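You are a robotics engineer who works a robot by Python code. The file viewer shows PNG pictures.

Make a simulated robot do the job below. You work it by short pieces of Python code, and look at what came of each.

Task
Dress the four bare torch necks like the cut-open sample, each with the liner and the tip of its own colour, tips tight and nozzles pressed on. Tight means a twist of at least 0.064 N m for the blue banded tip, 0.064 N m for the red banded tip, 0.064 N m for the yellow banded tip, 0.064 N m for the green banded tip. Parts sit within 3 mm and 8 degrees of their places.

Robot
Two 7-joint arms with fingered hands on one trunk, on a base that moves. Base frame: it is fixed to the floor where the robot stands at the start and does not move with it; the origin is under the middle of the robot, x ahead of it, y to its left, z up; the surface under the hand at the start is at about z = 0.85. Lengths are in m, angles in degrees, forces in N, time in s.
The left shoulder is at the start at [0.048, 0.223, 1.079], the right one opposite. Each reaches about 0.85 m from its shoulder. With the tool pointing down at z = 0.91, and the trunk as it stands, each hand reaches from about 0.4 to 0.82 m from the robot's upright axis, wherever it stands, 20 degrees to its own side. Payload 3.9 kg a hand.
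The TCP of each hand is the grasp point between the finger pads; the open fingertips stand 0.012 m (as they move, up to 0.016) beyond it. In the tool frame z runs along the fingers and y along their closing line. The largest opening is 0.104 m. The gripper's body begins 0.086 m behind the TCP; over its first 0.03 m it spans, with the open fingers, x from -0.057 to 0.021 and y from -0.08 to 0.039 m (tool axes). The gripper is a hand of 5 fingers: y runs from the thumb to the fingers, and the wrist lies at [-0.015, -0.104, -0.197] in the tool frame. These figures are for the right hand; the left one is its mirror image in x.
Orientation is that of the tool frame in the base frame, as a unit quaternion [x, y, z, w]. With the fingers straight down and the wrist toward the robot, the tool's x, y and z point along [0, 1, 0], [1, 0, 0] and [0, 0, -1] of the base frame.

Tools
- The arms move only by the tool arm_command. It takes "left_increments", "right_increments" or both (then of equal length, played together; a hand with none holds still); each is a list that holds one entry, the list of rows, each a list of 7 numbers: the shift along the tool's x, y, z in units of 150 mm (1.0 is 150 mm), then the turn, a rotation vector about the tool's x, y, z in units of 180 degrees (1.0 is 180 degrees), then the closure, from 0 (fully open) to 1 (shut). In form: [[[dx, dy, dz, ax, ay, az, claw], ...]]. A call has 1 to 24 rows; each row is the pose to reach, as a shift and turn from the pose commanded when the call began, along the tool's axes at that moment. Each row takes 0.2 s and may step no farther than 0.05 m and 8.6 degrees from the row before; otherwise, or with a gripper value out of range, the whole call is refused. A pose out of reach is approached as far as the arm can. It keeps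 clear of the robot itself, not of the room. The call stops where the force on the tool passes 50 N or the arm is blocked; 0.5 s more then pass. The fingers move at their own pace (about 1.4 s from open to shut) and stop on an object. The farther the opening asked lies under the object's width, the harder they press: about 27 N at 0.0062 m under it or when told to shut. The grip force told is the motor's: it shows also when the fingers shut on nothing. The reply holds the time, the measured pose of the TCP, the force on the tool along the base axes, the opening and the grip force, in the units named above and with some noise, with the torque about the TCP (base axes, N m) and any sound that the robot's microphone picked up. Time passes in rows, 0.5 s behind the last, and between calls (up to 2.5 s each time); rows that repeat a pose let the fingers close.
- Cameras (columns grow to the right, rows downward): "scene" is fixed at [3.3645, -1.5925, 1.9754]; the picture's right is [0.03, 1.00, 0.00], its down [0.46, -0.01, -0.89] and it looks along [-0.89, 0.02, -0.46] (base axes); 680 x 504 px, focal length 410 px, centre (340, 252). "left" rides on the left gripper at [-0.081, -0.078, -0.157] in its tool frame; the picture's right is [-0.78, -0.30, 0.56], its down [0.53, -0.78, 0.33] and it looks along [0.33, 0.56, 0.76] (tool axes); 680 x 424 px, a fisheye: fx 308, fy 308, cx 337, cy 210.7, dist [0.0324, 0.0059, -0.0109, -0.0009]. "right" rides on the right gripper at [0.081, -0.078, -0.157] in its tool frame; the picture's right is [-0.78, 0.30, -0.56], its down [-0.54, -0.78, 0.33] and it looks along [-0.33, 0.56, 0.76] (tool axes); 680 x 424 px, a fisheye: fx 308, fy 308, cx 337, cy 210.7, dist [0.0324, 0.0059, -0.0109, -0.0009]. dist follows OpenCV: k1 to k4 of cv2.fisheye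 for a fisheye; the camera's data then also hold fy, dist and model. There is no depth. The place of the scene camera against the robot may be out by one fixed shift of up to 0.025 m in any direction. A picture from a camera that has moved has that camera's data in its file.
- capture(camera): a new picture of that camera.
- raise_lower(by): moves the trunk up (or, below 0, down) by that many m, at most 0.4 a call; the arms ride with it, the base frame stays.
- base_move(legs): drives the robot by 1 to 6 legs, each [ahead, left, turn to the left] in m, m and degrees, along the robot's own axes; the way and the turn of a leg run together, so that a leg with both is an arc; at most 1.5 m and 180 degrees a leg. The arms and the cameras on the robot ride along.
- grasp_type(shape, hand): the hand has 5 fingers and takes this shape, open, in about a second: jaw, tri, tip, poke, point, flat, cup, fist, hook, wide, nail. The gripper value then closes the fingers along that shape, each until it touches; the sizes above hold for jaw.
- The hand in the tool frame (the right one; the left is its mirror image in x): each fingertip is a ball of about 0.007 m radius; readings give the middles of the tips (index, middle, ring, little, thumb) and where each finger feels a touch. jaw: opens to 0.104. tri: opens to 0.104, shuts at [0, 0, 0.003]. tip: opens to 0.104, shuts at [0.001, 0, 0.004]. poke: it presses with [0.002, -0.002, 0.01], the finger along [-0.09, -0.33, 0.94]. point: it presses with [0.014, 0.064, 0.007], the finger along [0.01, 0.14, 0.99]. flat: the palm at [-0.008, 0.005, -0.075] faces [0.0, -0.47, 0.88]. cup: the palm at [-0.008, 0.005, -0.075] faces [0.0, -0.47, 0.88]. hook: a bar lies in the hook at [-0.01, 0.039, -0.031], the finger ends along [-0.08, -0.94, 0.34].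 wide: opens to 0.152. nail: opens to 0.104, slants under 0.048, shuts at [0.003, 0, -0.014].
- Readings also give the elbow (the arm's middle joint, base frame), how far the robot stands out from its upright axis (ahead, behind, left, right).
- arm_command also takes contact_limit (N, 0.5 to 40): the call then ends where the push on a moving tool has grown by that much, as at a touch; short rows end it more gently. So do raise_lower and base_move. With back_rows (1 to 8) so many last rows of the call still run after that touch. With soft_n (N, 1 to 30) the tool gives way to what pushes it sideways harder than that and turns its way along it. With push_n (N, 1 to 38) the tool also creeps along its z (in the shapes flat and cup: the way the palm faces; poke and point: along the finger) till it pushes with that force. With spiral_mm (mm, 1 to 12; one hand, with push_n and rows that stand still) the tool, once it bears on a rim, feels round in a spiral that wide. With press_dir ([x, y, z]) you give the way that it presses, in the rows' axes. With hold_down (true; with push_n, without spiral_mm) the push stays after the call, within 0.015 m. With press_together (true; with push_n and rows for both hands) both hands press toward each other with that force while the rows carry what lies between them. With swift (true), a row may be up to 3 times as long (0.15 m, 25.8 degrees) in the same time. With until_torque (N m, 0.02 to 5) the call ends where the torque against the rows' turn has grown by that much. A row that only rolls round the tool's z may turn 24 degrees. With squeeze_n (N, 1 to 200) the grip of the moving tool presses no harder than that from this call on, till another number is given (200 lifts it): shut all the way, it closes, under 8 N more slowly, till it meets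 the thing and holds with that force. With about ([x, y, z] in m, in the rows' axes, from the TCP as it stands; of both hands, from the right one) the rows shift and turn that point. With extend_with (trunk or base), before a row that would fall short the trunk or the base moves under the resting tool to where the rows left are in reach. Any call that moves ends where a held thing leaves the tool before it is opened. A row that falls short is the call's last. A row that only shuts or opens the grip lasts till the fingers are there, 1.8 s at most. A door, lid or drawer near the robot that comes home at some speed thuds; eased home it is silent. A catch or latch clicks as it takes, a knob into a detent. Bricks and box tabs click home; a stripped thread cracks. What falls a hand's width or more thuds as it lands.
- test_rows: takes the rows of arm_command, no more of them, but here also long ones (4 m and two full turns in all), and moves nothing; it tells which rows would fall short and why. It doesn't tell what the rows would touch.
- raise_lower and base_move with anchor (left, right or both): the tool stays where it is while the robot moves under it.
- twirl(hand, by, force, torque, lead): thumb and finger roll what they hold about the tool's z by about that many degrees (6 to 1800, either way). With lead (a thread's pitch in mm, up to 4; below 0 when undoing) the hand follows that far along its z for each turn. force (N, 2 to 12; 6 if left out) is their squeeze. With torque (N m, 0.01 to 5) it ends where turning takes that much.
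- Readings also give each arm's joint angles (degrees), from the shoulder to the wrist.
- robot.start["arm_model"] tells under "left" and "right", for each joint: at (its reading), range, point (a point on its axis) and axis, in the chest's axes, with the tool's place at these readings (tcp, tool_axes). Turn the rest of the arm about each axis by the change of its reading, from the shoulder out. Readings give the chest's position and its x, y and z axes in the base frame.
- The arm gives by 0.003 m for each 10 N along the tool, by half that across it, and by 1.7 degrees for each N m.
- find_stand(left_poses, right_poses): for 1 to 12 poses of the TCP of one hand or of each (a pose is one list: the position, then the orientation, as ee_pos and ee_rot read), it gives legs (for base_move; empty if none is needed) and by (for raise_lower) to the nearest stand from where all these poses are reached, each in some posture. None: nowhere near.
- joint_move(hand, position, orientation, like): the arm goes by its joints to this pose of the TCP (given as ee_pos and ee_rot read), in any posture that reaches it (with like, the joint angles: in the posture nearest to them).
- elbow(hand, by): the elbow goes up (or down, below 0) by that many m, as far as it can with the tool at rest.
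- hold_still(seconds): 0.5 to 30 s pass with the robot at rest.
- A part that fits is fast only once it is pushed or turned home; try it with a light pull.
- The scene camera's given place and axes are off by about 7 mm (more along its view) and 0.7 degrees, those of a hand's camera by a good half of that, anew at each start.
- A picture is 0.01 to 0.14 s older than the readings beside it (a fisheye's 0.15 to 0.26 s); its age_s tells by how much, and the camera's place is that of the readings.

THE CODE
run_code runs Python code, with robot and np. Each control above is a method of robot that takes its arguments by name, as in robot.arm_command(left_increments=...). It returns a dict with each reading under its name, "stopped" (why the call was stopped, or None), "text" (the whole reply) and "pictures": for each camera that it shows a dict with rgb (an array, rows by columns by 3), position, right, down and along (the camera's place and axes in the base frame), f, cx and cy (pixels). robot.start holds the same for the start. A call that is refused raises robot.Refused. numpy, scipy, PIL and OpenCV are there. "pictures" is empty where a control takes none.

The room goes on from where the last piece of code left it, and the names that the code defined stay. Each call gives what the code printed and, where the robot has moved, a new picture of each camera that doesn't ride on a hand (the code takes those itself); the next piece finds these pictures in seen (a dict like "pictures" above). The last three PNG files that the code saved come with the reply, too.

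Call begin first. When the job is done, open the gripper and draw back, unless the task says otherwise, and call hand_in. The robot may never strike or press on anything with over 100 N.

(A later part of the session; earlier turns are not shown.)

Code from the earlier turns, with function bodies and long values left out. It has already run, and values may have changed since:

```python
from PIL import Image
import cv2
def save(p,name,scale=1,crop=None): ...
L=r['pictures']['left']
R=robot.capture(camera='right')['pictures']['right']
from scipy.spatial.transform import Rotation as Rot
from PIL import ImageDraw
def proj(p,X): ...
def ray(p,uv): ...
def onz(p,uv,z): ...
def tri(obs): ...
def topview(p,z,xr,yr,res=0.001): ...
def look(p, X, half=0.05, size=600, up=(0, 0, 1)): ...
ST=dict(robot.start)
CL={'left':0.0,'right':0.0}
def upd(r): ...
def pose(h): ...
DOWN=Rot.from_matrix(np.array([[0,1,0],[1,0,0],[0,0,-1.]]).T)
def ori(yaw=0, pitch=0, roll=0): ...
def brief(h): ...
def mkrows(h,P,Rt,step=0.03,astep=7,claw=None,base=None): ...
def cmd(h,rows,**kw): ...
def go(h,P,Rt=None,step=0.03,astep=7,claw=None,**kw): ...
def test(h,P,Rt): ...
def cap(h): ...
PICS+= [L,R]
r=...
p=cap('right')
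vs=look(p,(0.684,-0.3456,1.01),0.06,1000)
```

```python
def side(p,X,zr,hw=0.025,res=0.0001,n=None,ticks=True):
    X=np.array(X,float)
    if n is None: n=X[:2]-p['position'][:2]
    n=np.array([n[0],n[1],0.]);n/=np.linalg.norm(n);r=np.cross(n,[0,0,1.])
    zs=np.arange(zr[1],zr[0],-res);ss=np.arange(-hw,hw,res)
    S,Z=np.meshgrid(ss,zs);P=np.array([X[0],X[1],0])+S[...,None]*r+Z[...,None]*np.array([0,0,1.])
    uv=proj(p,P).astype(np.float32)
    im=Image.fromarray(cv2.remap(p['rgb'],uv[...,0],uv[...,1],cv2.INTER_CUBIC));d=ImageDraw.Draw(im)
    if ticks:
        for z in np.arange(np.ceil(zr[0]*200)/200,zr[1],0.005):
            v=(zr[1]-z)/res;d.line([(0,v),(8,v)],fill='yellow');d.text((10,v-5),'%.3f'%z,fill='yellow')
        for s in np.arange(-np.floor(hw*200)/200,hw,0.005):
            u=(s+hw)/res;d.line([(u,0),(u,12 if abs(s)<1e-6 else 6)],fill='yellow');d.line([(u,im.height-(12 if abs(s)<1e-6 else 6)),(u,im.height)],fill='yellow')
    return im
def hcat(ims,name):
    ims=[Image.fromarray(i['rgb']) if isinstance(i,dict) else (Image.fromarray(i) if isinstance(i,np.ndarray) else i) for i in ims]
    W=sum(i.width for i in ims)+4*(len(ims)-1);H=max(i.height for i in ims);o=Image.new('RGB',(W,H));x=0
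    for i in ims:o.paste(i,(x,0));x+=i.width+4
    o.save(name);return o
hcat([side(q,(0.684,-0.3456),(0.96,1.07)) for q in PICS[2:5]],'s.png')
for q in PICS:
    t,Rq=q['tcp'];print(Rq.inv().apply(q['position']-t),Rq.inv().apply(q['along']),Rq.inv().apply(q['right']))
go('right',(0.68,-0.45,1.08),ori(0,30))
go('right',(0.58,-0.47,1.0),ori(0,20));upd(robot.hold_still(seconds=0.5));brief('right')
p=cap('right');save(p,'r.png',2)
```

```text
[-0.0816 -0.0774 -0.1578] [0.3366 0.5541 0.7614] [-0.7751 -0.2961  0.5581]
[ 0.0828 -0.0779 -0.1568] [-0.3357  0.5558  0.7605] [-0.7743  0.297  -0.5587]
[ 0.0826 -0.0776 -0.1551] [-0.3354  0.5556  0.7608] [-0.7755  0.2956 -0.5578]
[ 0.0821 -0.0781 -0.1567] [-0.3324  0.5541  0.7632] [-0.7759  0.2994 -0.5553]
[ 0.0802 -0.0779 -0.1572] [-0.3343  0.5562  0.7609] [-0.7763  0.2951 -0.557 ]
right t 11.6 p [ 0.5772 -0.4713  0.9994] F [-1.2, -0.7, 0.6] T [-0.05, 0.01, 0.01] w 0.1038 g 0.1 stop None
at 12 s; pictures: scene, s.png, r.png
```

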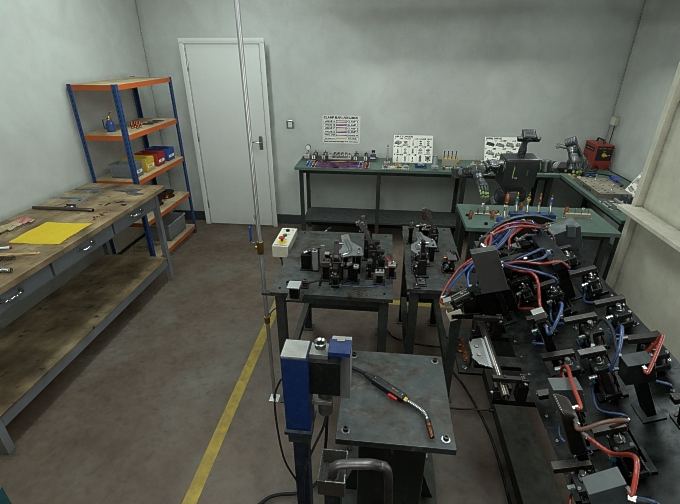

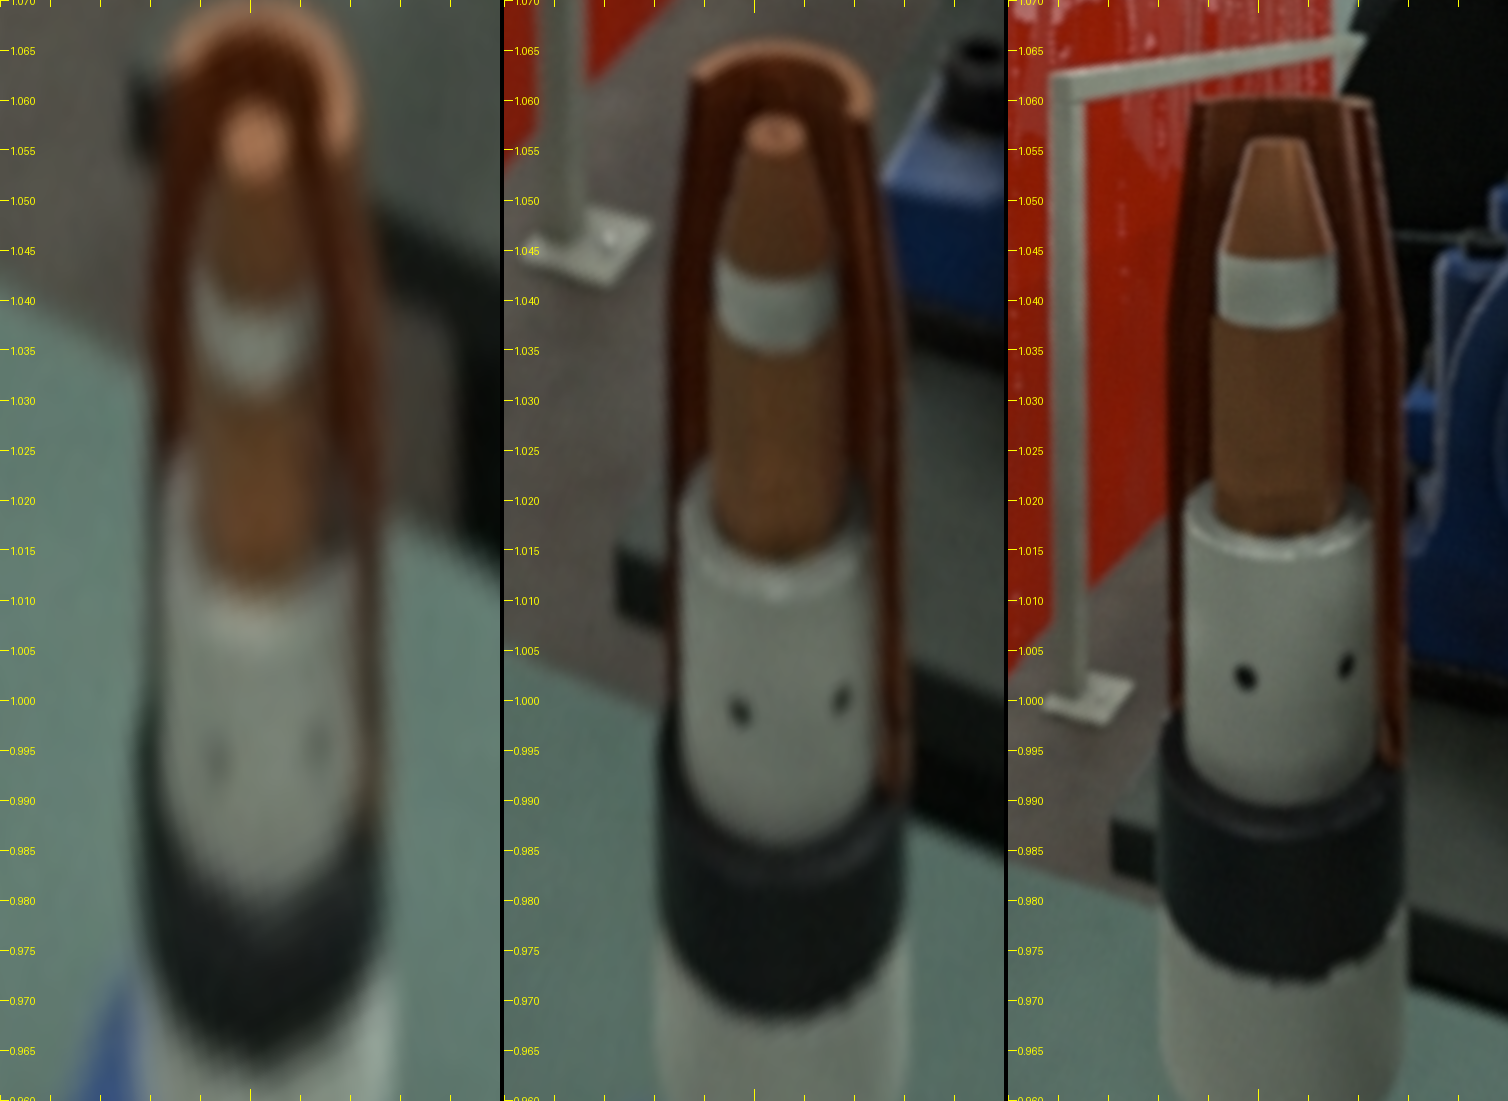

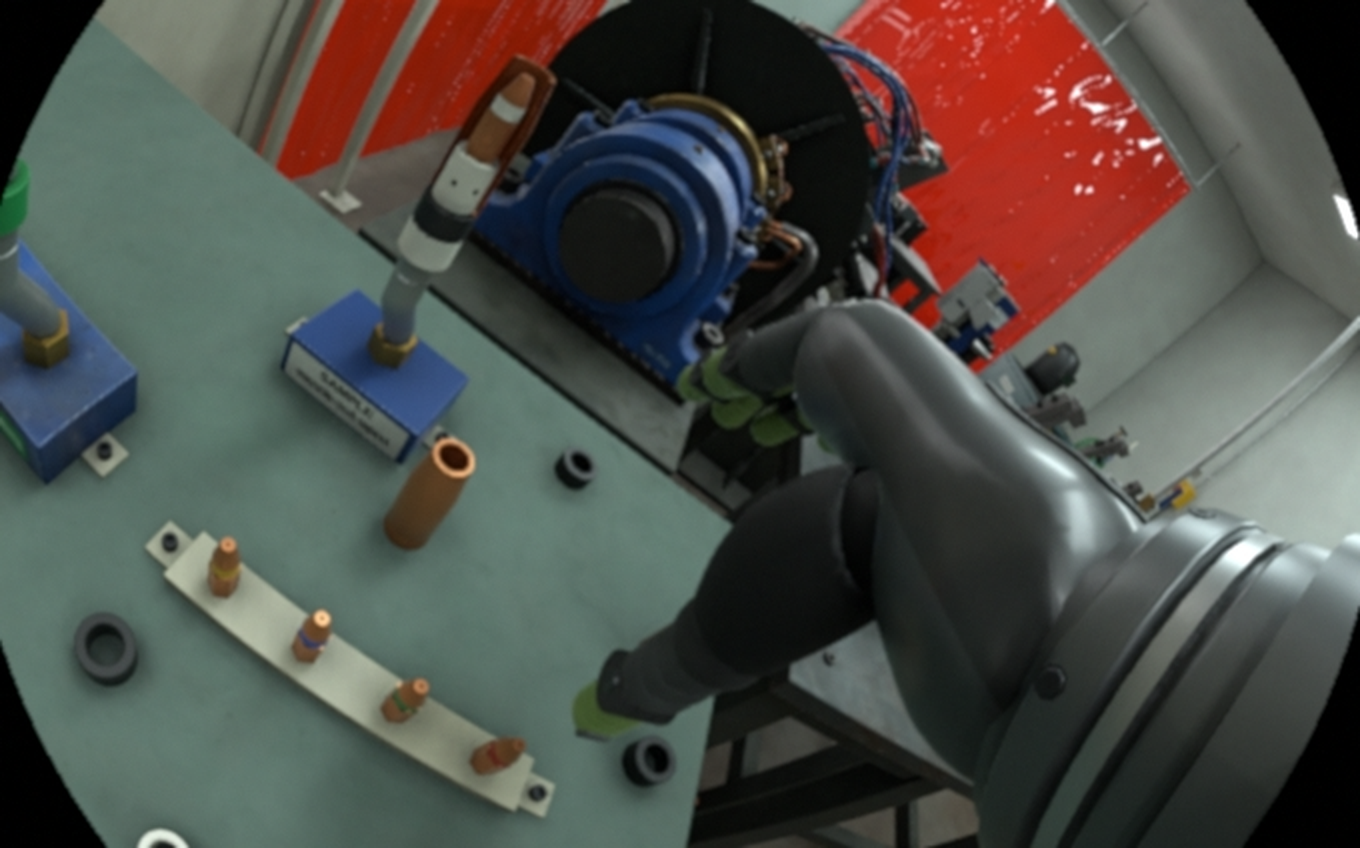

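```python
for i in range(5):
    upd(robot.hold_still(seconds=0.5));q=robot.capture(camera='right')['pictures']['right']
    print(ST['right_ee_pos'],ST['right_ee_rot'],q['position'],q['along'],q['right'])
def settle(t=0.5): return upd(robot.hold_still(seconds=t))
go('right',(0.52,-0.40,1.12),ori(0,20))
go('right',(0.58,-0.29,1.10),ori(0,25));settle();p=cap('right');save(p,'r.png',2)
go('right',(0.58,-0.12,1.12),ori(0,25));settle();p2=cap('right');save(p2,'l.png',2)
brief('right');brief('left')
```

```text
[0.5773, -0.4713, 0.9998] [0.698, 0.694, 0.126, 0.122] [ 0.4514 -0.3888  1.1198] [ 0.7824 -0.3352 -0.5249] [ 0.0815 -0.7804  0.62  ]
[0.5774, -0.4712, 0.9997] [0.698, 0.694, 0.126, 0.122] [ 0.4514 -0.3887  1.1197] [ 0.7824 -0.3351 -0.525 ] [ 0.0817 -0.7803  0.62  ]
[0.5774, -0.4712, 0.9997] [0.698, 0.694, 0.126, 0.122] [ 0.4514 -0.3887  1.1197] [ 0.7823 -0.3351 -0.525 ] [ 0.0817 -0.7803  0.62  ]
[0.5774, -0.4712, 0.9997] [0.698, 0.694, 0.126, 0.122] [ 0.4514 -0.3888  1.1197] [ 0.7823 -0.3352 -0.525 ] [ 0.0817 -0.7803  0.62  ]
[0.5773, -0.4712, 0.9997] [0.698, 0.694, 0.126, 0.122] [ 0.4514 -0.3888  1.1197] [ 0.7823 -0.3352 -0.525 ] [ 0.0817 -0.7803  0.62  ]
right t 20.7 p [ 0.581  -0.1218  1.1192] F [0.3, 0.1, -0.4] T [0.0, 0.0, -0.01] w 0.1038 g 0.1 stop None
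left t 20.7 p [0.5446 0.137  1.1614] F [-0.7, 0.8, 0.1] T [-0.01, -0.03, 0.02] w 0.1038 g 0.1 stop None
at 21 s; pictures: scene, r.png, l.png
```

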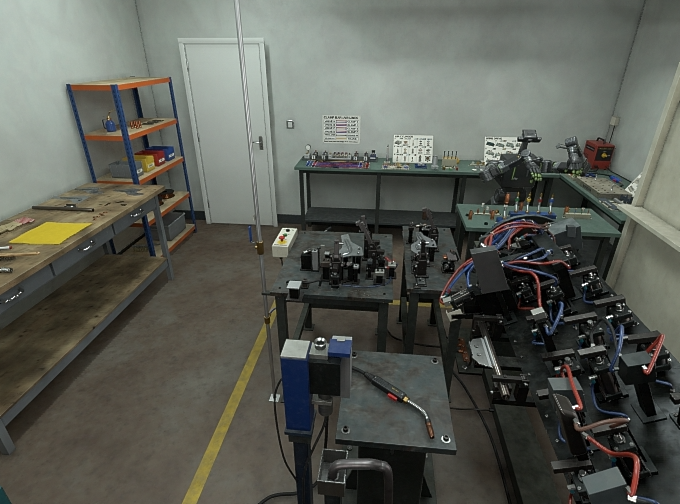

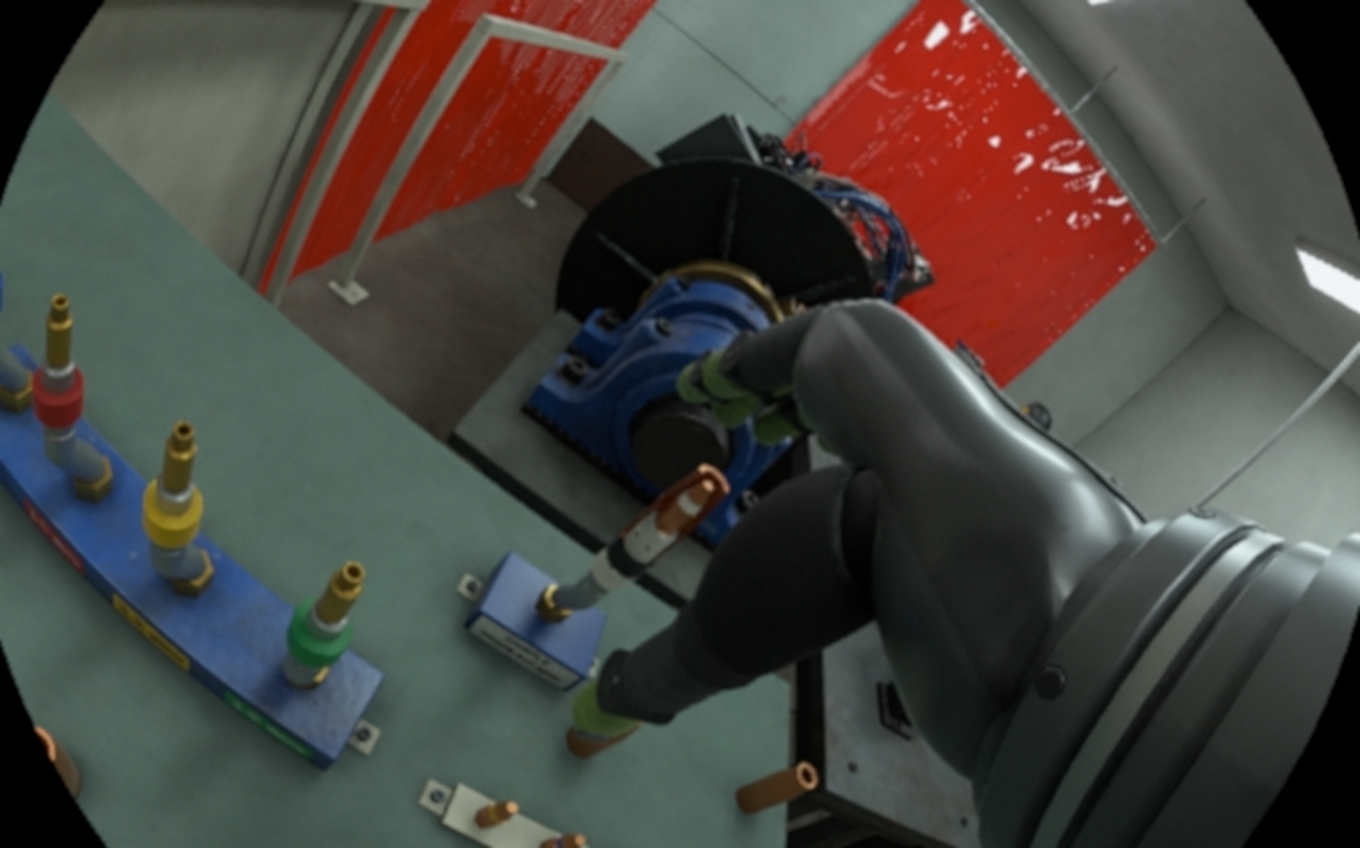

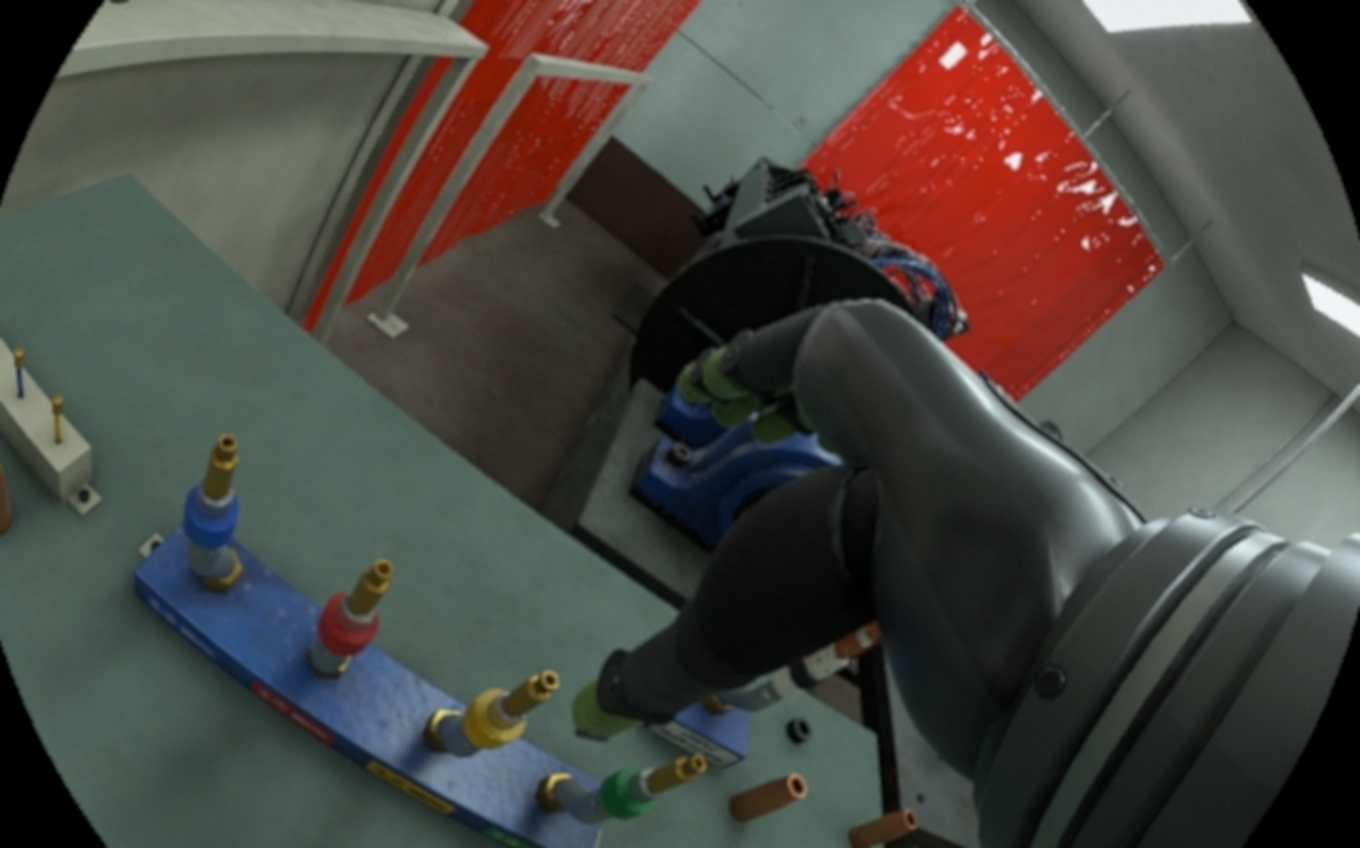

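```python
for P,o in [((0.52,-0.2,1.14),ori(30,10)),((0.50,-0.2,1.14),ori(60,10)),((0.58,-0.25,1.14),ori(45,0)),((0.58,-0.33,1.14),ori(15,0,-15)),((0.50,-0.36,1.12),ori(0,10))]:
    print(test('right',P,o)[:60])
    go('right',P,o);settle();cap('right');brief('right')
for P,o in [((0.58,0.10,1.12),ori(0,25)),((0.58,0.25,1.10),ori(0,25)),((0.60,0.36,1.05),ori(0,20)),((0.55,0.25,1.12),ori(-30,10)),((0.52,0.15,1.14),ori(-60,10)),((0.58,0.15,1.14),ori(-45,0)),((0.56,0.25,1.14),ori(-15,0,15)),((0.55,0.30,1.08),ori(0,5))]:
    print(test('left',P,o)[:60])
    go('left',P,o);settle();cap('left');brief('left')
def grid(ims,name,nc=3):
    ims=[i['rgb'] if isinstance(i,dict) else np.array(i) for i in ims]
    while len(ims)%nc: ims.append(np.zeros_like(ims[0]))
    Image.fromarray(np.vstack([np.hstack(ims[i:i+nc]) for i in range(0,len(ims),nc)])).save(name)
grid(PICS[-13:-8],'r.png',2);grid(PICS[-8:],'l.png',2)
```

```text
every row is in reach
right fingertips at the last pose, as 
right t 22.7 p [ 0.5204 -0.199   1.1391] F [-0.7, -0.3, -0.7] T [0.01, -0.01, -0.02] w 0.1038 g 0.2 stop None
every row is in reach
right fingertips at the last pose, as 
right t 24.7 p [ 0.4995 -0.2013  1.1397] F [0.1, 0.3, 0.2] T [-0.01, 0.02, -0.01] w 0.1038 g 0.0 stop None
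every row is in reach
right fingertips at the last pose, as 
right t 26.6 p [ 0.5797 -0.2496  1.1404] F [1.0, 0.8, 0.6] T [0.0, 0.02, 0.05] w 0.1038 g 0.1 stop None
every row is in reach
right fingertips at the last pose, as 
right t 29.2 p [ 0.5786 -0.3288  1.1371] F [-0.6, -0.2, -0.7] T [0.02, -0.03, -0.01] w 0.1038 g 0.0 stop None
every row is in reach
right fingertips at the last pose, as 
right t 31.0 p [ 0.5008 -0.3595  1.122 ] F [0.1, 0.0, 0.0] T [0.0, 0.01, 0.0] w 0.1038 g 0.1 stop None
every row is in reach
left fingertips at the last pose, as n
left t 32.8 p [0.5823 0.0991 1.1203] F [-0.9, -0.5, 0.4] T [0.01, 0.04, -0.01] w 0.1037 g 0.0 stop None
every row is in reach
left fingertips at the last pose, as n
left t 35.8 p [0.5768 0.2507 1.1015] F [-0.1, 0.9, 0.0] T [-0.02, -0.05, 0.02] w 0.1037 g 0.1 stop None
every row is in reach
left fingertips at the last pose, as n
left t 38.0 p [0.5997 0.3613 1.05  ] F [0.1, -0.7, 0.3] T [-0.01, -0.05, -0.03] w 0.1037 g 0.1 stop None
every row is in reach
left fingertips at the last pose, as n
left t 39.9 p [0.5519 0.2508 1.1175] F [-0.1, -0.8, 0.2] T [-0.02, 0.02, 0.02] w 0.1037 g 0.1 stop None
every row is in reach
left fingertips at the last pose, as n
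left t 42.0 p [0.5192 0.1473 1.1402] F [-0.1, 0.6, 0.4] T [-0.01, 0.02, 0.01] w 0.1037 g 0.1 stop None
every row is in reach
left fingertips at the last pose, as n
left t 43.5 p [0.5793 0.1493 1.1412] F [0.1, -0.9, -0.2] T [0.05, 0.01, -0.01] w 0.1037 g 0.0 stop None
every row is in reach
left fingertips at the last pose, as n
left t 45.4 p [0.5612 0.2515 1.1388] F [-0.8, -0.3, -0.2] T [-0.01, 0.01, 0.02] w 0.1037 g 0.1 stop None
every row is in reach
left fingertips at the last pose, as n
left t 47.2 p [0.5479 0.3007 1.0809] F [-0.6, 0.1, -0.2] T [-0.01, 0.02, 0.03] w 0.1037 g 0.1 stop None
at 47 s; pictures: scene, r.png, l.png
```

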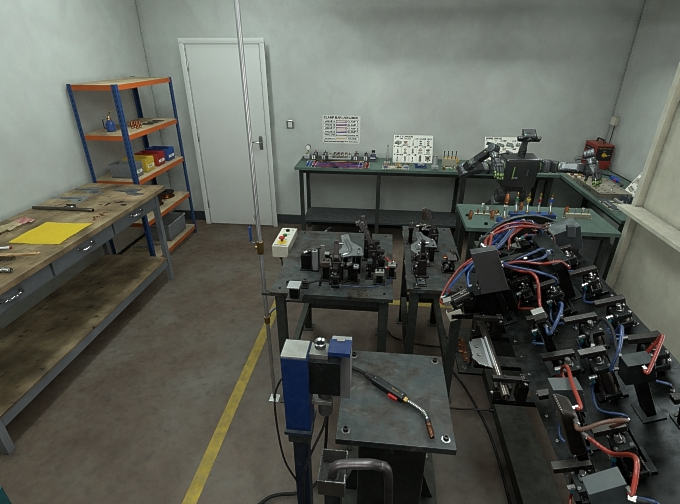

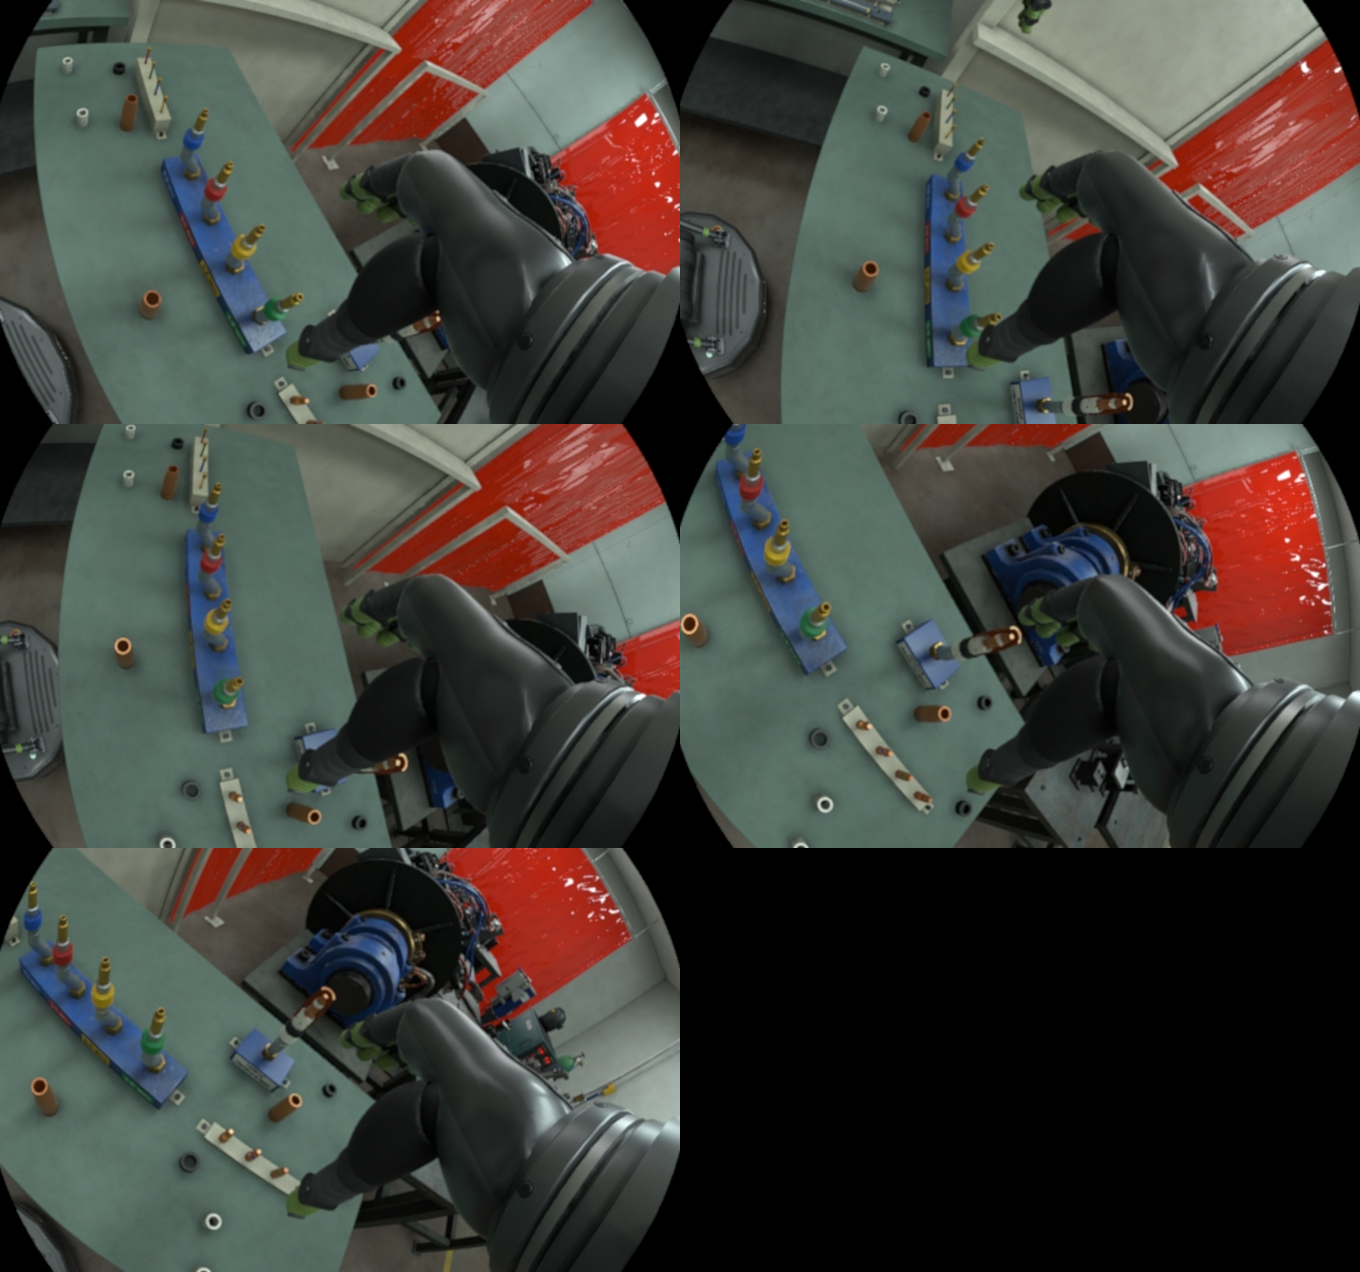

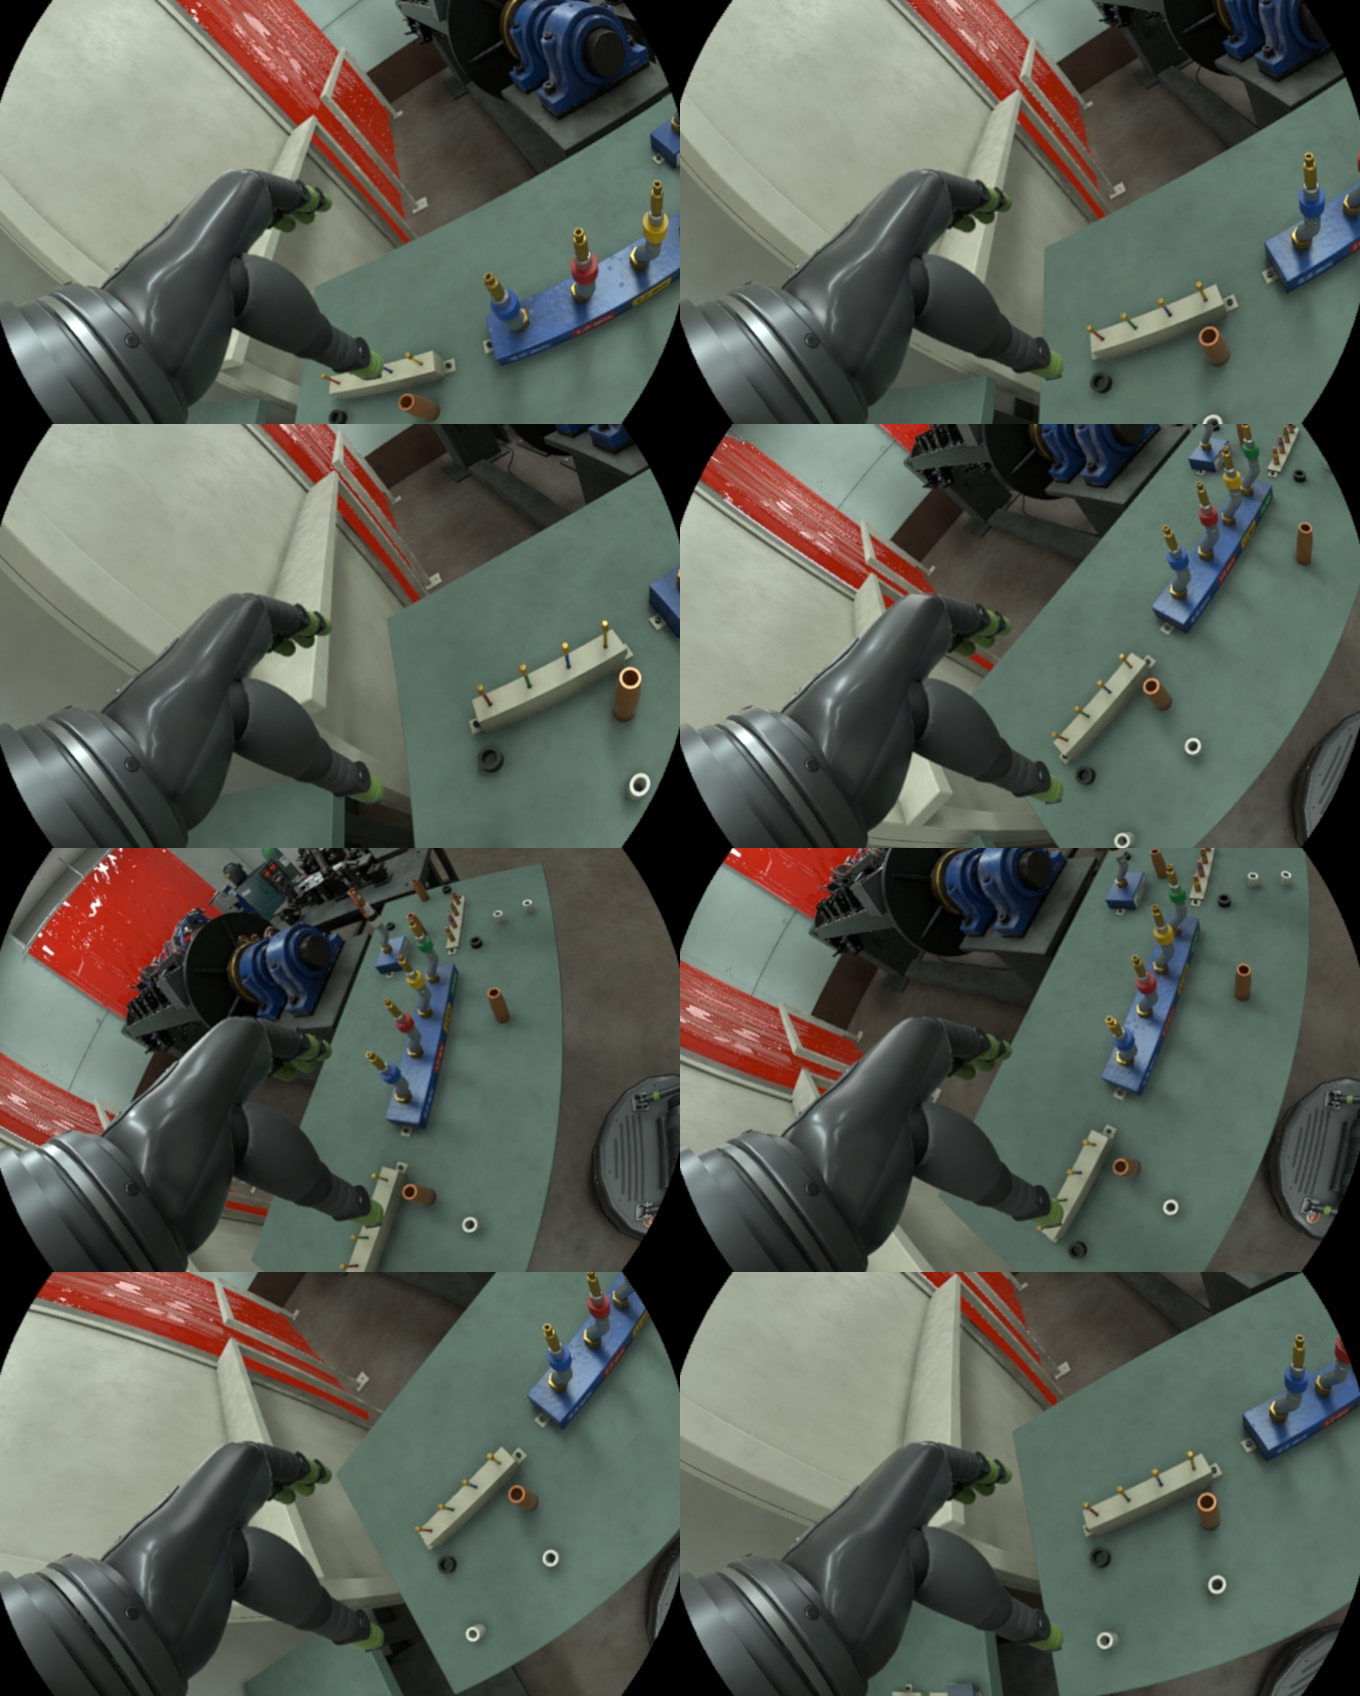

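```python
from scipy.optimize import least_squares
from scipy.sparse import lil_matrix
sift=cv2.SIFT_create(contrastThreshold=0.015)
def handmask(h):
    m=np.full((424,680),255,np.uint8)
    poly=np.array([(335,185),(360,165),(410,145),(450,145),(580,250),(680,260),(680,424),(480,424),(440,335),(400,335),(330,370),(280,375),(280,345),(340,300),(360,250),(400,230),(350,225)])
    if h=='left': poly=np.array([(674-x,y+10) for x,y in poly]+[]);poly[poly[:,0]<0,0]=0
    cv2.fillPoly(m,[poly],0);m=cv2.erode(m,np.ones((15,15),np.uint8))
    yy,xx=np.mgrid[:424,:680];m[np.hypot(xx-337,yy-210.7)>335]=0
    return m
FE=[]
for q in PICS:
    g=cv2.resize(cv2.cvtColor(q['rgb'],cv2.COLOR_RGB2GRAY),None,fx=2,fy=2,interpolation=cv2.INTER_CUBIC)
    k,d=sift.detectAndCompute(g,cv2.resize(handmask(q['hand']),None,fx=2,fy=2,interpolation=cv2.INTER_NEAREST))
    uv=(np.array([x.pt for x in k])-0.25+0.5)/2-0.5;sz=np.array([x.size for x in k]);ok=sz<16
    FE.append((uv[ok],d[ok]))
print([len(f[0]) for f in FE])
def camrays(q,uv):
    a=(uv[:,0]-q['cx'])/q['f'];b=(uv[:,1]-q['cy'])/q['f'];td=np.hypot(a,b)+1e-12;th=td.copy();k=q['dist']
    for i in range(20): th=td/(1+k[0]*th**2+k[1]*th**4+k[2]*th**6+k[3]*th**8)
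    return np.stack([np.sin(th)*a/td,np.sin(th)*b/td,np.cos(th)],-1)
def camR(q): return np.stack([q['right'],q['down'],q['along']],1)
bf=cv2.BFMatcher();M=[]
for i in range(len(PICS)):
  for j in range(i+1,len(PICS)):
    ms=[a for a,b in bf.knnMatch(FE[i][1],FE[j][1],k=2) if a.distance<0.7*b.distance]
    if len(ms)<5: continue
    ia=np.array([m.queryIdx for m in ms]);ib=np.array([m.trainIdx for m in ms])
    a=camrays(PICS[i],FE[i][0][ia])@camR(PICS[i]).T;b=camrays(PICS[j],FE[j][0][ib])@camR(PICS[j]).T
    t=PICS[j]['position']-PICS[i]['position'];n=np.cross(t,a);n/=np.linalg.norm(n,axis=1)[:,None]
    e=np.abs((n*b).sum(1));ok=e<0.03
    for x,y in zip(ia[ok],ib[ok]):M.append((i,x,j,y))
print(len(M))
M=np.array(M)
RA=np.array([camrays(PICS[i],FE[i][0][[x]])[0] for i,x,j,y in M]);RB=np.array([camrays(PICS[j],FE[j][0][[y]])[0] for i,x,j,y in M])
HI=np.array([0 if q['hand']=='left' else 1 for q in PICS])
def camposes(x,per=None,pics=None):
    Ps=[];Rs=[]
    for n,q in enumerate(pics or PICS):
        c=x[:6] if q['hand']=='left' else x[6:12];R0=camR(q)
        P=q['position']+R0@c[:3];R1=R0@Rot.from_rotvec(c[3:]).as_matrix()
        if per is not None: P=P+per[n,:3];R1=Rot.from_rotvec(per[n,3:]).as_matrix()@R1
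        Ps.append(P);Rs.append(R1)
    return np.array(Ps),np.array(Rs)
def epi(Ps,Rs):
    a=np.einsum('nij,nj->ni',Rs[M[:,0]],RA);b=np.einsum('nij,nj->ni',Rs[M[:,2]],RB);t=Ps[M[:,2]]-Ps[M[:,0]]
    na=np.cross(t,a);nb=np.cross(t,b)
    return 308*(na*b).sum(1)/np.sqrt((na**2).sum(1)+(nb**2).sum(1))
f0=epi(*camposes(np.zeros(12)));print('before',np.median(np.abs(f0)))
s=least_squares(lambda x:epi(*camposes(x)),np.zeros(12),loss='cauchy',f_scale=0.4,x_scale=0.005)
print(s.x*1000,np.median(np.abs(s.fun)))
N=len(PICS)
s2=least_squares(lambda x:np.r_[epi(*camposes(x,x[12:].reshape(N,6))),(x[12:].reshape(N,6)/np.array([.001]*3+[.003]*3)).ravel()*0.3],np.r_[s.x,np.zeros(6*N)],loss='cauchy',f_scale=0.4,x_scale=0.005,max_nfev=30)
print(s2.x[:12]*1000,np.median(np.abs(s2.fun[:len(M)])));print(s2.x[12:].reshape(N,6)*1000)
```

```text
[615, 1301, 1231, 1539, 1193, 1276, 1196, 1211, 1386, 1062, 1086, 1280, 1293, 1404, 1071, 574, 1450, 1952, 1640, 920, 441]
5387
before 0.5756972608710172
[ 3.0525 -5.0756 -1.7937  1.7535 -0.5949  2.8095  3.8704  3.2126 -1.1745  0.931  -5.8545  7.7126] 0.4072499222258503
[ 3.7223 -5.4498 -2.1597  1.9875 -0.0207  2.0969  3.5639  3.5621 -1.219  -1.02   -4.1606  7.6145] 0.2339619266044132
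[[ 0.21   -0.4012  0.0256  0.582  -0.5717 -0.666 ]
 [-0.7648 -0.4152 -0.1839  0.3993 -1.0464  0.3508]
 [ 0.2816 -0.4043  0.1987  1.081  -0.1686 -1.5317]
 [ 0.1837  1.3108  1.0099 -2.2569 -0.8626 -3.2812]
 [ 0.5154  1.3531 -1.5327 -1.5731  1.0559 -0.7411]
 [ 0.1054  1.0363  0.3286 -0.2201 -0.9194 -0.4812]
 [ 0.0771 -0.4079  0.1355 -1.3598 -1.0303 -0.301 ]
 [-0.3121 -0.5084  0.364   1.2898 -1.5867  1.1837]
 [ 1.1195  0.2931 -0.1634  1.0994  2.0123  0.4126]
 [-0.6836 -0.1985 -0.5274 -1.344  -0.4593 -0.175 ]
 [ 0.2647 -0.2722  0.3839 -0.7069  1.9879  0.0283]
 [-0.0001  0.2491  0.0055 -0.1857  0.2939  0.4228]
 [-0.759  -0.7069 -0.1712  1.8408  0.7053  0.0992]
 [ 0.2521  0.6589 -1.1401 -1.1468  1.0644  1.469 ]
 [-0.9458  1.2972  0.0363 -0.8573 -0.9481 -1.2736]
 [-0.0121 -0.6362 -0.7371  1.319  -0.3105  0.1714]
 [ 0.347   0.4823 -0.1062 -0.5031  0.8115  0.4362]
 [-0.0751 -0.0892  1.2653 -0.9648 -0.5056 -0.5911]
 [-0.1465 -0.4135  0.4609 -0.6239  0.546  -0.5165]
 [-0.2876 -0.5713 -0.6169 -0.3738 -0.431   0.4326]
 [ 0.3874  0.3001  0.3716  2.5245  2.4984  0.0955]]
at 47 s; pictures: none, as the robot has not moved
```

```python
CAL=s2.x[:12].copy()
def corr(q,x=None,per=None):
    x=CAL if x is None else x
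    Ps,Rs=camposes(x,None if per is None else per[None],[q]);o=dict(q);o['position']=Ps[0];o['right'],o['down'],o['along']=Rs[0].T;o['raw']=q;return o
CP=[corr(q,CAL,s2.x[12:].reshape(N,6)[i]) for i,q in enumerate(PICS)]
def T(*a): 
    X,e=tri([(CP[i],np.array(uv)) for i,uv in a]);return X,np.abs(e).max()
h=lambda u,v:((u+.5)/2-.5,(v+.5)/2-.5)
LM0={
'nb':T((0,h(974,397)),(7,h(226,441)),(13,(490,277))),
'nr':T((0,h(1108,325)),(7,h(384,567)),(6,h(60,301))),
'ny':T((0,h(1230,261)),(7,h(549,680)),(6,h(183,431))),
'ng':T((0,h(1326,204)),(7,h(697,764)),(6,h(353,571))),
'z1':T((0,h(829,597)),(15,(630,677-424)),(14,(1209-680,336))),
'z2':T((0,h(1287,494)),(1,h(276,328)),(8,(152,298))),
'z3':T((2,h(409,413)),(5,h(454,457)),(7,h(796,784))),
'z4':T((2,h(604,537)),(6,h(807,775)),(7,h(909,820))),
'd1':T((0,h(850,709)),(15,(639,785-424)),(20,(1217-680,1584-1272))),
'd2':T((0,h(697,769)),(20,(1105-680,1640-1272)),(19,(473,1633-1272))),
'd3':T((1,h(560,568)),(2,h(219,651))),
'd4':T((1,h(539,661)),(2,h(191,753))),
'i1':T((0,h(694,644)),(15,(489,758-424)),(20,(1100-680,1556-1272))),
'i2':T((1,h(521,467)),(2,h(194,527)),(5,h(105,644))),
'i3':T((2,h(536,395)),(5,h(579,463)),(4,h(545,797))),
'i4':T((2,h(540,625)),(5,h(654,760))),
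'ty':T((1,h(595,420)),(5,h(228,545)),(6,h(511,808))),
'tb':T((1,h(637,456)),(5,h(322,618))),
'tg':T((1,h(681,491)),(5,h(421,686))),
'tr':T((1,h(719,522)),(5,h(519,744))),
'ly':T((0,h(814,519)),(15,(605,623-424)),(7,h(58,398))),
'lb':T((0,h(759,541)),(15,(566,646-424)),(7,h(19,352))),
'lg':T((0,h(710,561)),(15,(523,667-424))),
'lr':T((0,h(663,579)),(15,(481,687-424))),
's1':T((0,h(872,522)),(7,h(84,495)),(13,(449,366))),
's2':T((0,h(937,483)),(15,(658,622-424)),(16,(1167-680,628-424))),
's3':T((1,h(498,362)),(5,h(105,451)),(6,h(362,734))),
's4':T((1,h(544,412)),(5,h(170,541)),(6,h(437,796))),
's5':T((2,h(452,633)),(5,h(537,793))),
's6':T((2,h(428,376)),(4,h(333,803))),
}
for k,v in LM0.items():print(k,v)
```

```text
nb (array([0.5918, 0.0204, 1.0275]), np.float64(1.3))
nr (array([ 0.5848, -0.0578,  1.0235]), np.float64(0.5))
ny (array([ 0.5733, -0.1368,  1.0227]), np.float64(0.8))
ng (array([ 0.5625, -0.2159,  1.0224]), np.float64(0.8))
z1 (array([0.5692, 0.1654, 0.9142]), np.float64(0.4))
z2 (array([ 0.4653, -0.127 ,  0.9163]), np.float64(0.3))
z3 (array([ 0.6363, -0.4098,  0.9132]), np.float64(0.7))
z4 (array([ 0.6327, -0.5712,  0.9127]), np.float64(0.7))
d1 (array([0.496 , 0.1973, 0.8698]), np.float64(0.4))
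d2 (array([0.4969, 0.3411, 0.8656]), np.float64(0.1))
d3 (array([ 0.4429, -0.3764,  0.8725]), np.float64(0.3))
d4 (array([ 0.3749, -0.3878,  0.8725]), np.float64(0.7))
i1 (array([0.6008, 0.3102, 0.8557]), np.float64(0.7))
i2 (array([ 0.5031, -0.3204,  0.8585]), np.float64(0.5))
i3 (array([ 0.7328, -0.4875,  0.8617]), np.float64(0.4))
i4 (array([ 0.5647, -0.5693,  0.8611]), np.float64(0.3))
ty (array([ 0.5534, -0.3489,  0.8932]), np.float64(1.0))
tb (array([ 0.549 , -0.3936,  0.8893]), np.float64(1.1))
tg (array([ 0.541 , -0.4385,  0.8928]), np.float64(1.1))
tr (array([ 0.5384, -0.4858,  0.8855]), np.float64(0.0))
ly (array([0.6234, 0.1503, 0.921 ]), np.float64(0.9))
lb (array([0.6292, 0.1944, 0.9209]), np.float64(0.7))
lg (array([0.6361, 0.2384, 0.9191]), np.float64(0.5))
lr (array([0.6417, 0.2819, 0.9202]), np.float64(0.3))
s1 (array([0.6199, 0.1253, 0.8539]), np.float64(0.9))
s2 (array([0.6209, 0.066 , 0.8514]), np.float64(0.5))
s3 (array([ 0.5765, -0.2656,  0.85  ]), np.float64(0.9))
s4 (array([ 0.5582, -0.3184,  0.8531]), np.float64(0.8))
s5 (array([ 0.531 , -0.5127,  0.8527]), np.float64(0.3))
s6 (array([ 0.6964, -0.4039,  0.8564]), np.float64(0.5))
at 47 s; pictures: none, as the robot has not moved
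```

```python
LM={k:v[0].copy() for k,v in LM0.items()}
LM['nb']=np.array([0.5955,0.0215,1.022])
def patch(p,X,half=0.015,res=0.00025):
    n=int(round(half/res));s=np.arange(-n,n+1)*res
    P=np.array(X)+np.stack([-s[:,None]+0*s[None],0*s[:,None]-s[None],np.zeros((2*n+1,2*n+1))],-1)
    uv=proj(p,P).astype(np.float32)
    return cv2.remap(p['rgb'],uv[...,0],uv[...,1],cv2.INTER_CUBIC),P
# (inner radius, outer radius) of the bright annulus, sign
RING={'n':(0.0026,0.0045),'z':(0.0066,0.009),'d':(0.0055,0.009),'s':(0.0035,0.0065)}
HM={h_:handmask(h_) for h_ in('left','right')}
def detect(p,k,X,search=0.003,res=0.00025,ring=None):
    ri,ro=ring or RING[k[0]]
    uv=proj(p,X)
    if not(12<uv[0]<668 and 12<uv[1]<412) or not HM[p['hand']][int(uv[1]),int(uv[0])]: return None
    v=X-p['position'];D=np.linalg.norm(v);ce=-v[2]/D
    if ce<0.4 or D>0.6: return None
    im,P=patch(p,X,ro+search+0.001,res);g=im[...,0].astype(np.float32) if k[0] in'nz' else im.mean(2).astype(np.float32)
    n=int((ro+0.0004)/res);yy,xx=np.mgrid[-n:n+1,-n:n+1]*res;r=np.hypot(xx,yy)
    inn=np.clip((ri-r)/res+.5,0,1);out=np.clip((ro-r)/res+.5,0,1)-inn
    K=(out/out.sum()-inn/inn.sum()).astype(np.float32)
    c=cv2.filter2D(g,-1,K);m=int(search/res);c0=g.shape[0]//2;sub=c[c0-m:c0+m+1,c0-m:c0+m+1]
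    i,j=np.unravel_index(sub.argmax(),sub.shape)
    if min(i,j)==0 or max(i,j)==2*m or sub.max()<15: return None
    f=lambda a,b,c:0.5*(a-c)/(a-2*b+c)
    di=f(*sub[i-1:i+2,j])+i-m;dj=f(*sub[i,j-1:j+2])+j-m
    Y=X+np.array([-di*res,-dj*res,0])
    return proj(p,Y),sub.max(),Y,D/ce
def BA(OBS,pics,LM,CAL,usecal=True):
    keys=sorted({k for i,k,uv,w in OBS});ki={k:n for n,k in enumerate(keys)};N=len(pics)
    I=np.array([o[0] for o in OBS]);K=np.array([ki[o[1]] for o in OBS]);W=np.array([o[3] for o in OBS])
    U=np.array([camrays(pics[o[0]],o[2][None])[0] for o in OBS])
    def f(x):
        per=x[12:12+6*N].reshape(N,6);X=x[12+6*N:].reshape(-1,3);Ps,Rs=camposes(x,per,pics)
        d=np.einsum('nji,nj->ni',Rs[I],X[K]-Ps[I]);d/=np.linalg.norm(d,axis=1)[:,None]
        return np.r_[((d-U)*308*W[:,None]).ravel()/0.25,epi(Ps,Rs)/0.6,(per/np.array([.0007]*3+[.0015]*3)).ravel()*0.7]
    x0=np.r_[CAL,np.zeros(6*N),np.array([LM[k] for k in keys]).ravel()]
    s=least_squares(f,x0,loss='cauchy',f_scale=1.5,x_scale=0.002,max_nfev=25)
    res=np.linalg.norm(s.fun[:3*len(OBS)].reshape(-1,3),axis=1)*0.25/W
    return s.x[:12],s.x[12:12+6*N].reshape(N,6),dict(zip(keys,s.x[12+6*N:].reshape(-1,3))),res
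for it in range(2):
    OBS=[]
    for i,p in enumerate(CP):
        for k,X in LM.items():
            if k[0] in RING:
                d=detect(p,k,X,0.004 if it==0 else 0.002)
                if d: OBS.append((i,k,d[0],1.0))
    CAL,PER,Xs,res=BA(OBS,PICS,LM,CAL);LM.update(Xs)
    CP=[corr(q,CAL,PER[i]) for i,q in enumerate(PICS)]
    print(len(OBS),np.median(res),np.percentile(res,90),CAL*1000)
for k in Xs: print(k,Xs[k],sum(o[1]==k for o in OBS))
print(PER.std(0)*1000)
rows=[]
for k in['nb','nr','ny','ng','z1','z2','d1','d3','s3']:
    ims=[]
    for i,kk,uv,w in OBS:
        if kk==k:
            im=patch(CP[i],LM[k],0.012)[0].copy();im[48,44:53]=(0,255,255);im[44:53,48]=(0,255,255);ims.append(im)
    ims=(ims+[np.zeros((97,97,3),np.uint8)]*16)[:16];rows.append(np.hstack(ims))
Image.fromarray(np.vstack(rows)).save('s.png')
```

```text
115 0.13412214421513025 0.3587309415258898 [ 3.0953 -5.4097 -2.4772  1.9483 -0.2777  1.4713  3.6788  3.4209 -1.4686  0.1486 -4.5247  7.1504]
121 0.13434690486924852 0.36347021704922944 [ 3.0377 -5.4679 -2.4985  1.9346 -0.2801  1.3603  3.7251  3.3959 -1.4321  0.1917 -4.4929  7.0945]
d1 [0.4959 0.1977 0.873 ] 7
d2 [0.4236 0.0054 1.5592] 2
d3 [ 0.4434 -0.3763  0.8725] 4
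d4 [ 0.3756 -0.3876  0.8723] 2
nb [0.5959 0.0214 1.0243] 8
ng [ 0.5627 -0.2162  1.0247] 6
nr [ 0.5849 -0.0578  1.0244] 6
ny [ 0.574  -0.1369  1.0244] 8
s1 [0.6199 0.1258 0.8549] 11
s2 [0.622  0.0664 0.8535] 10
s3 [ 0.576  -0.2662  0.8527] 9
s4 [ 0.5584 -0.3182  0.8531] 9
s5 [ 0.5309 -0.5124  0.8542] 3
s6 [ 0.696  -0.404   0.8571] 6
z1 [0.5692 0.1659 0.9152] 12
z2 [ 0.4652 -0.1274  0.915 ] 9
z3 [ 0.6352 -0.4104  0.9148] 7
z4 [ 0.6332 -0.5707  0.9145] 2
[0.435  0.5773 0.6075 1.0315 1.0983 0.9295]
at 47 s; pictures: s.png
```

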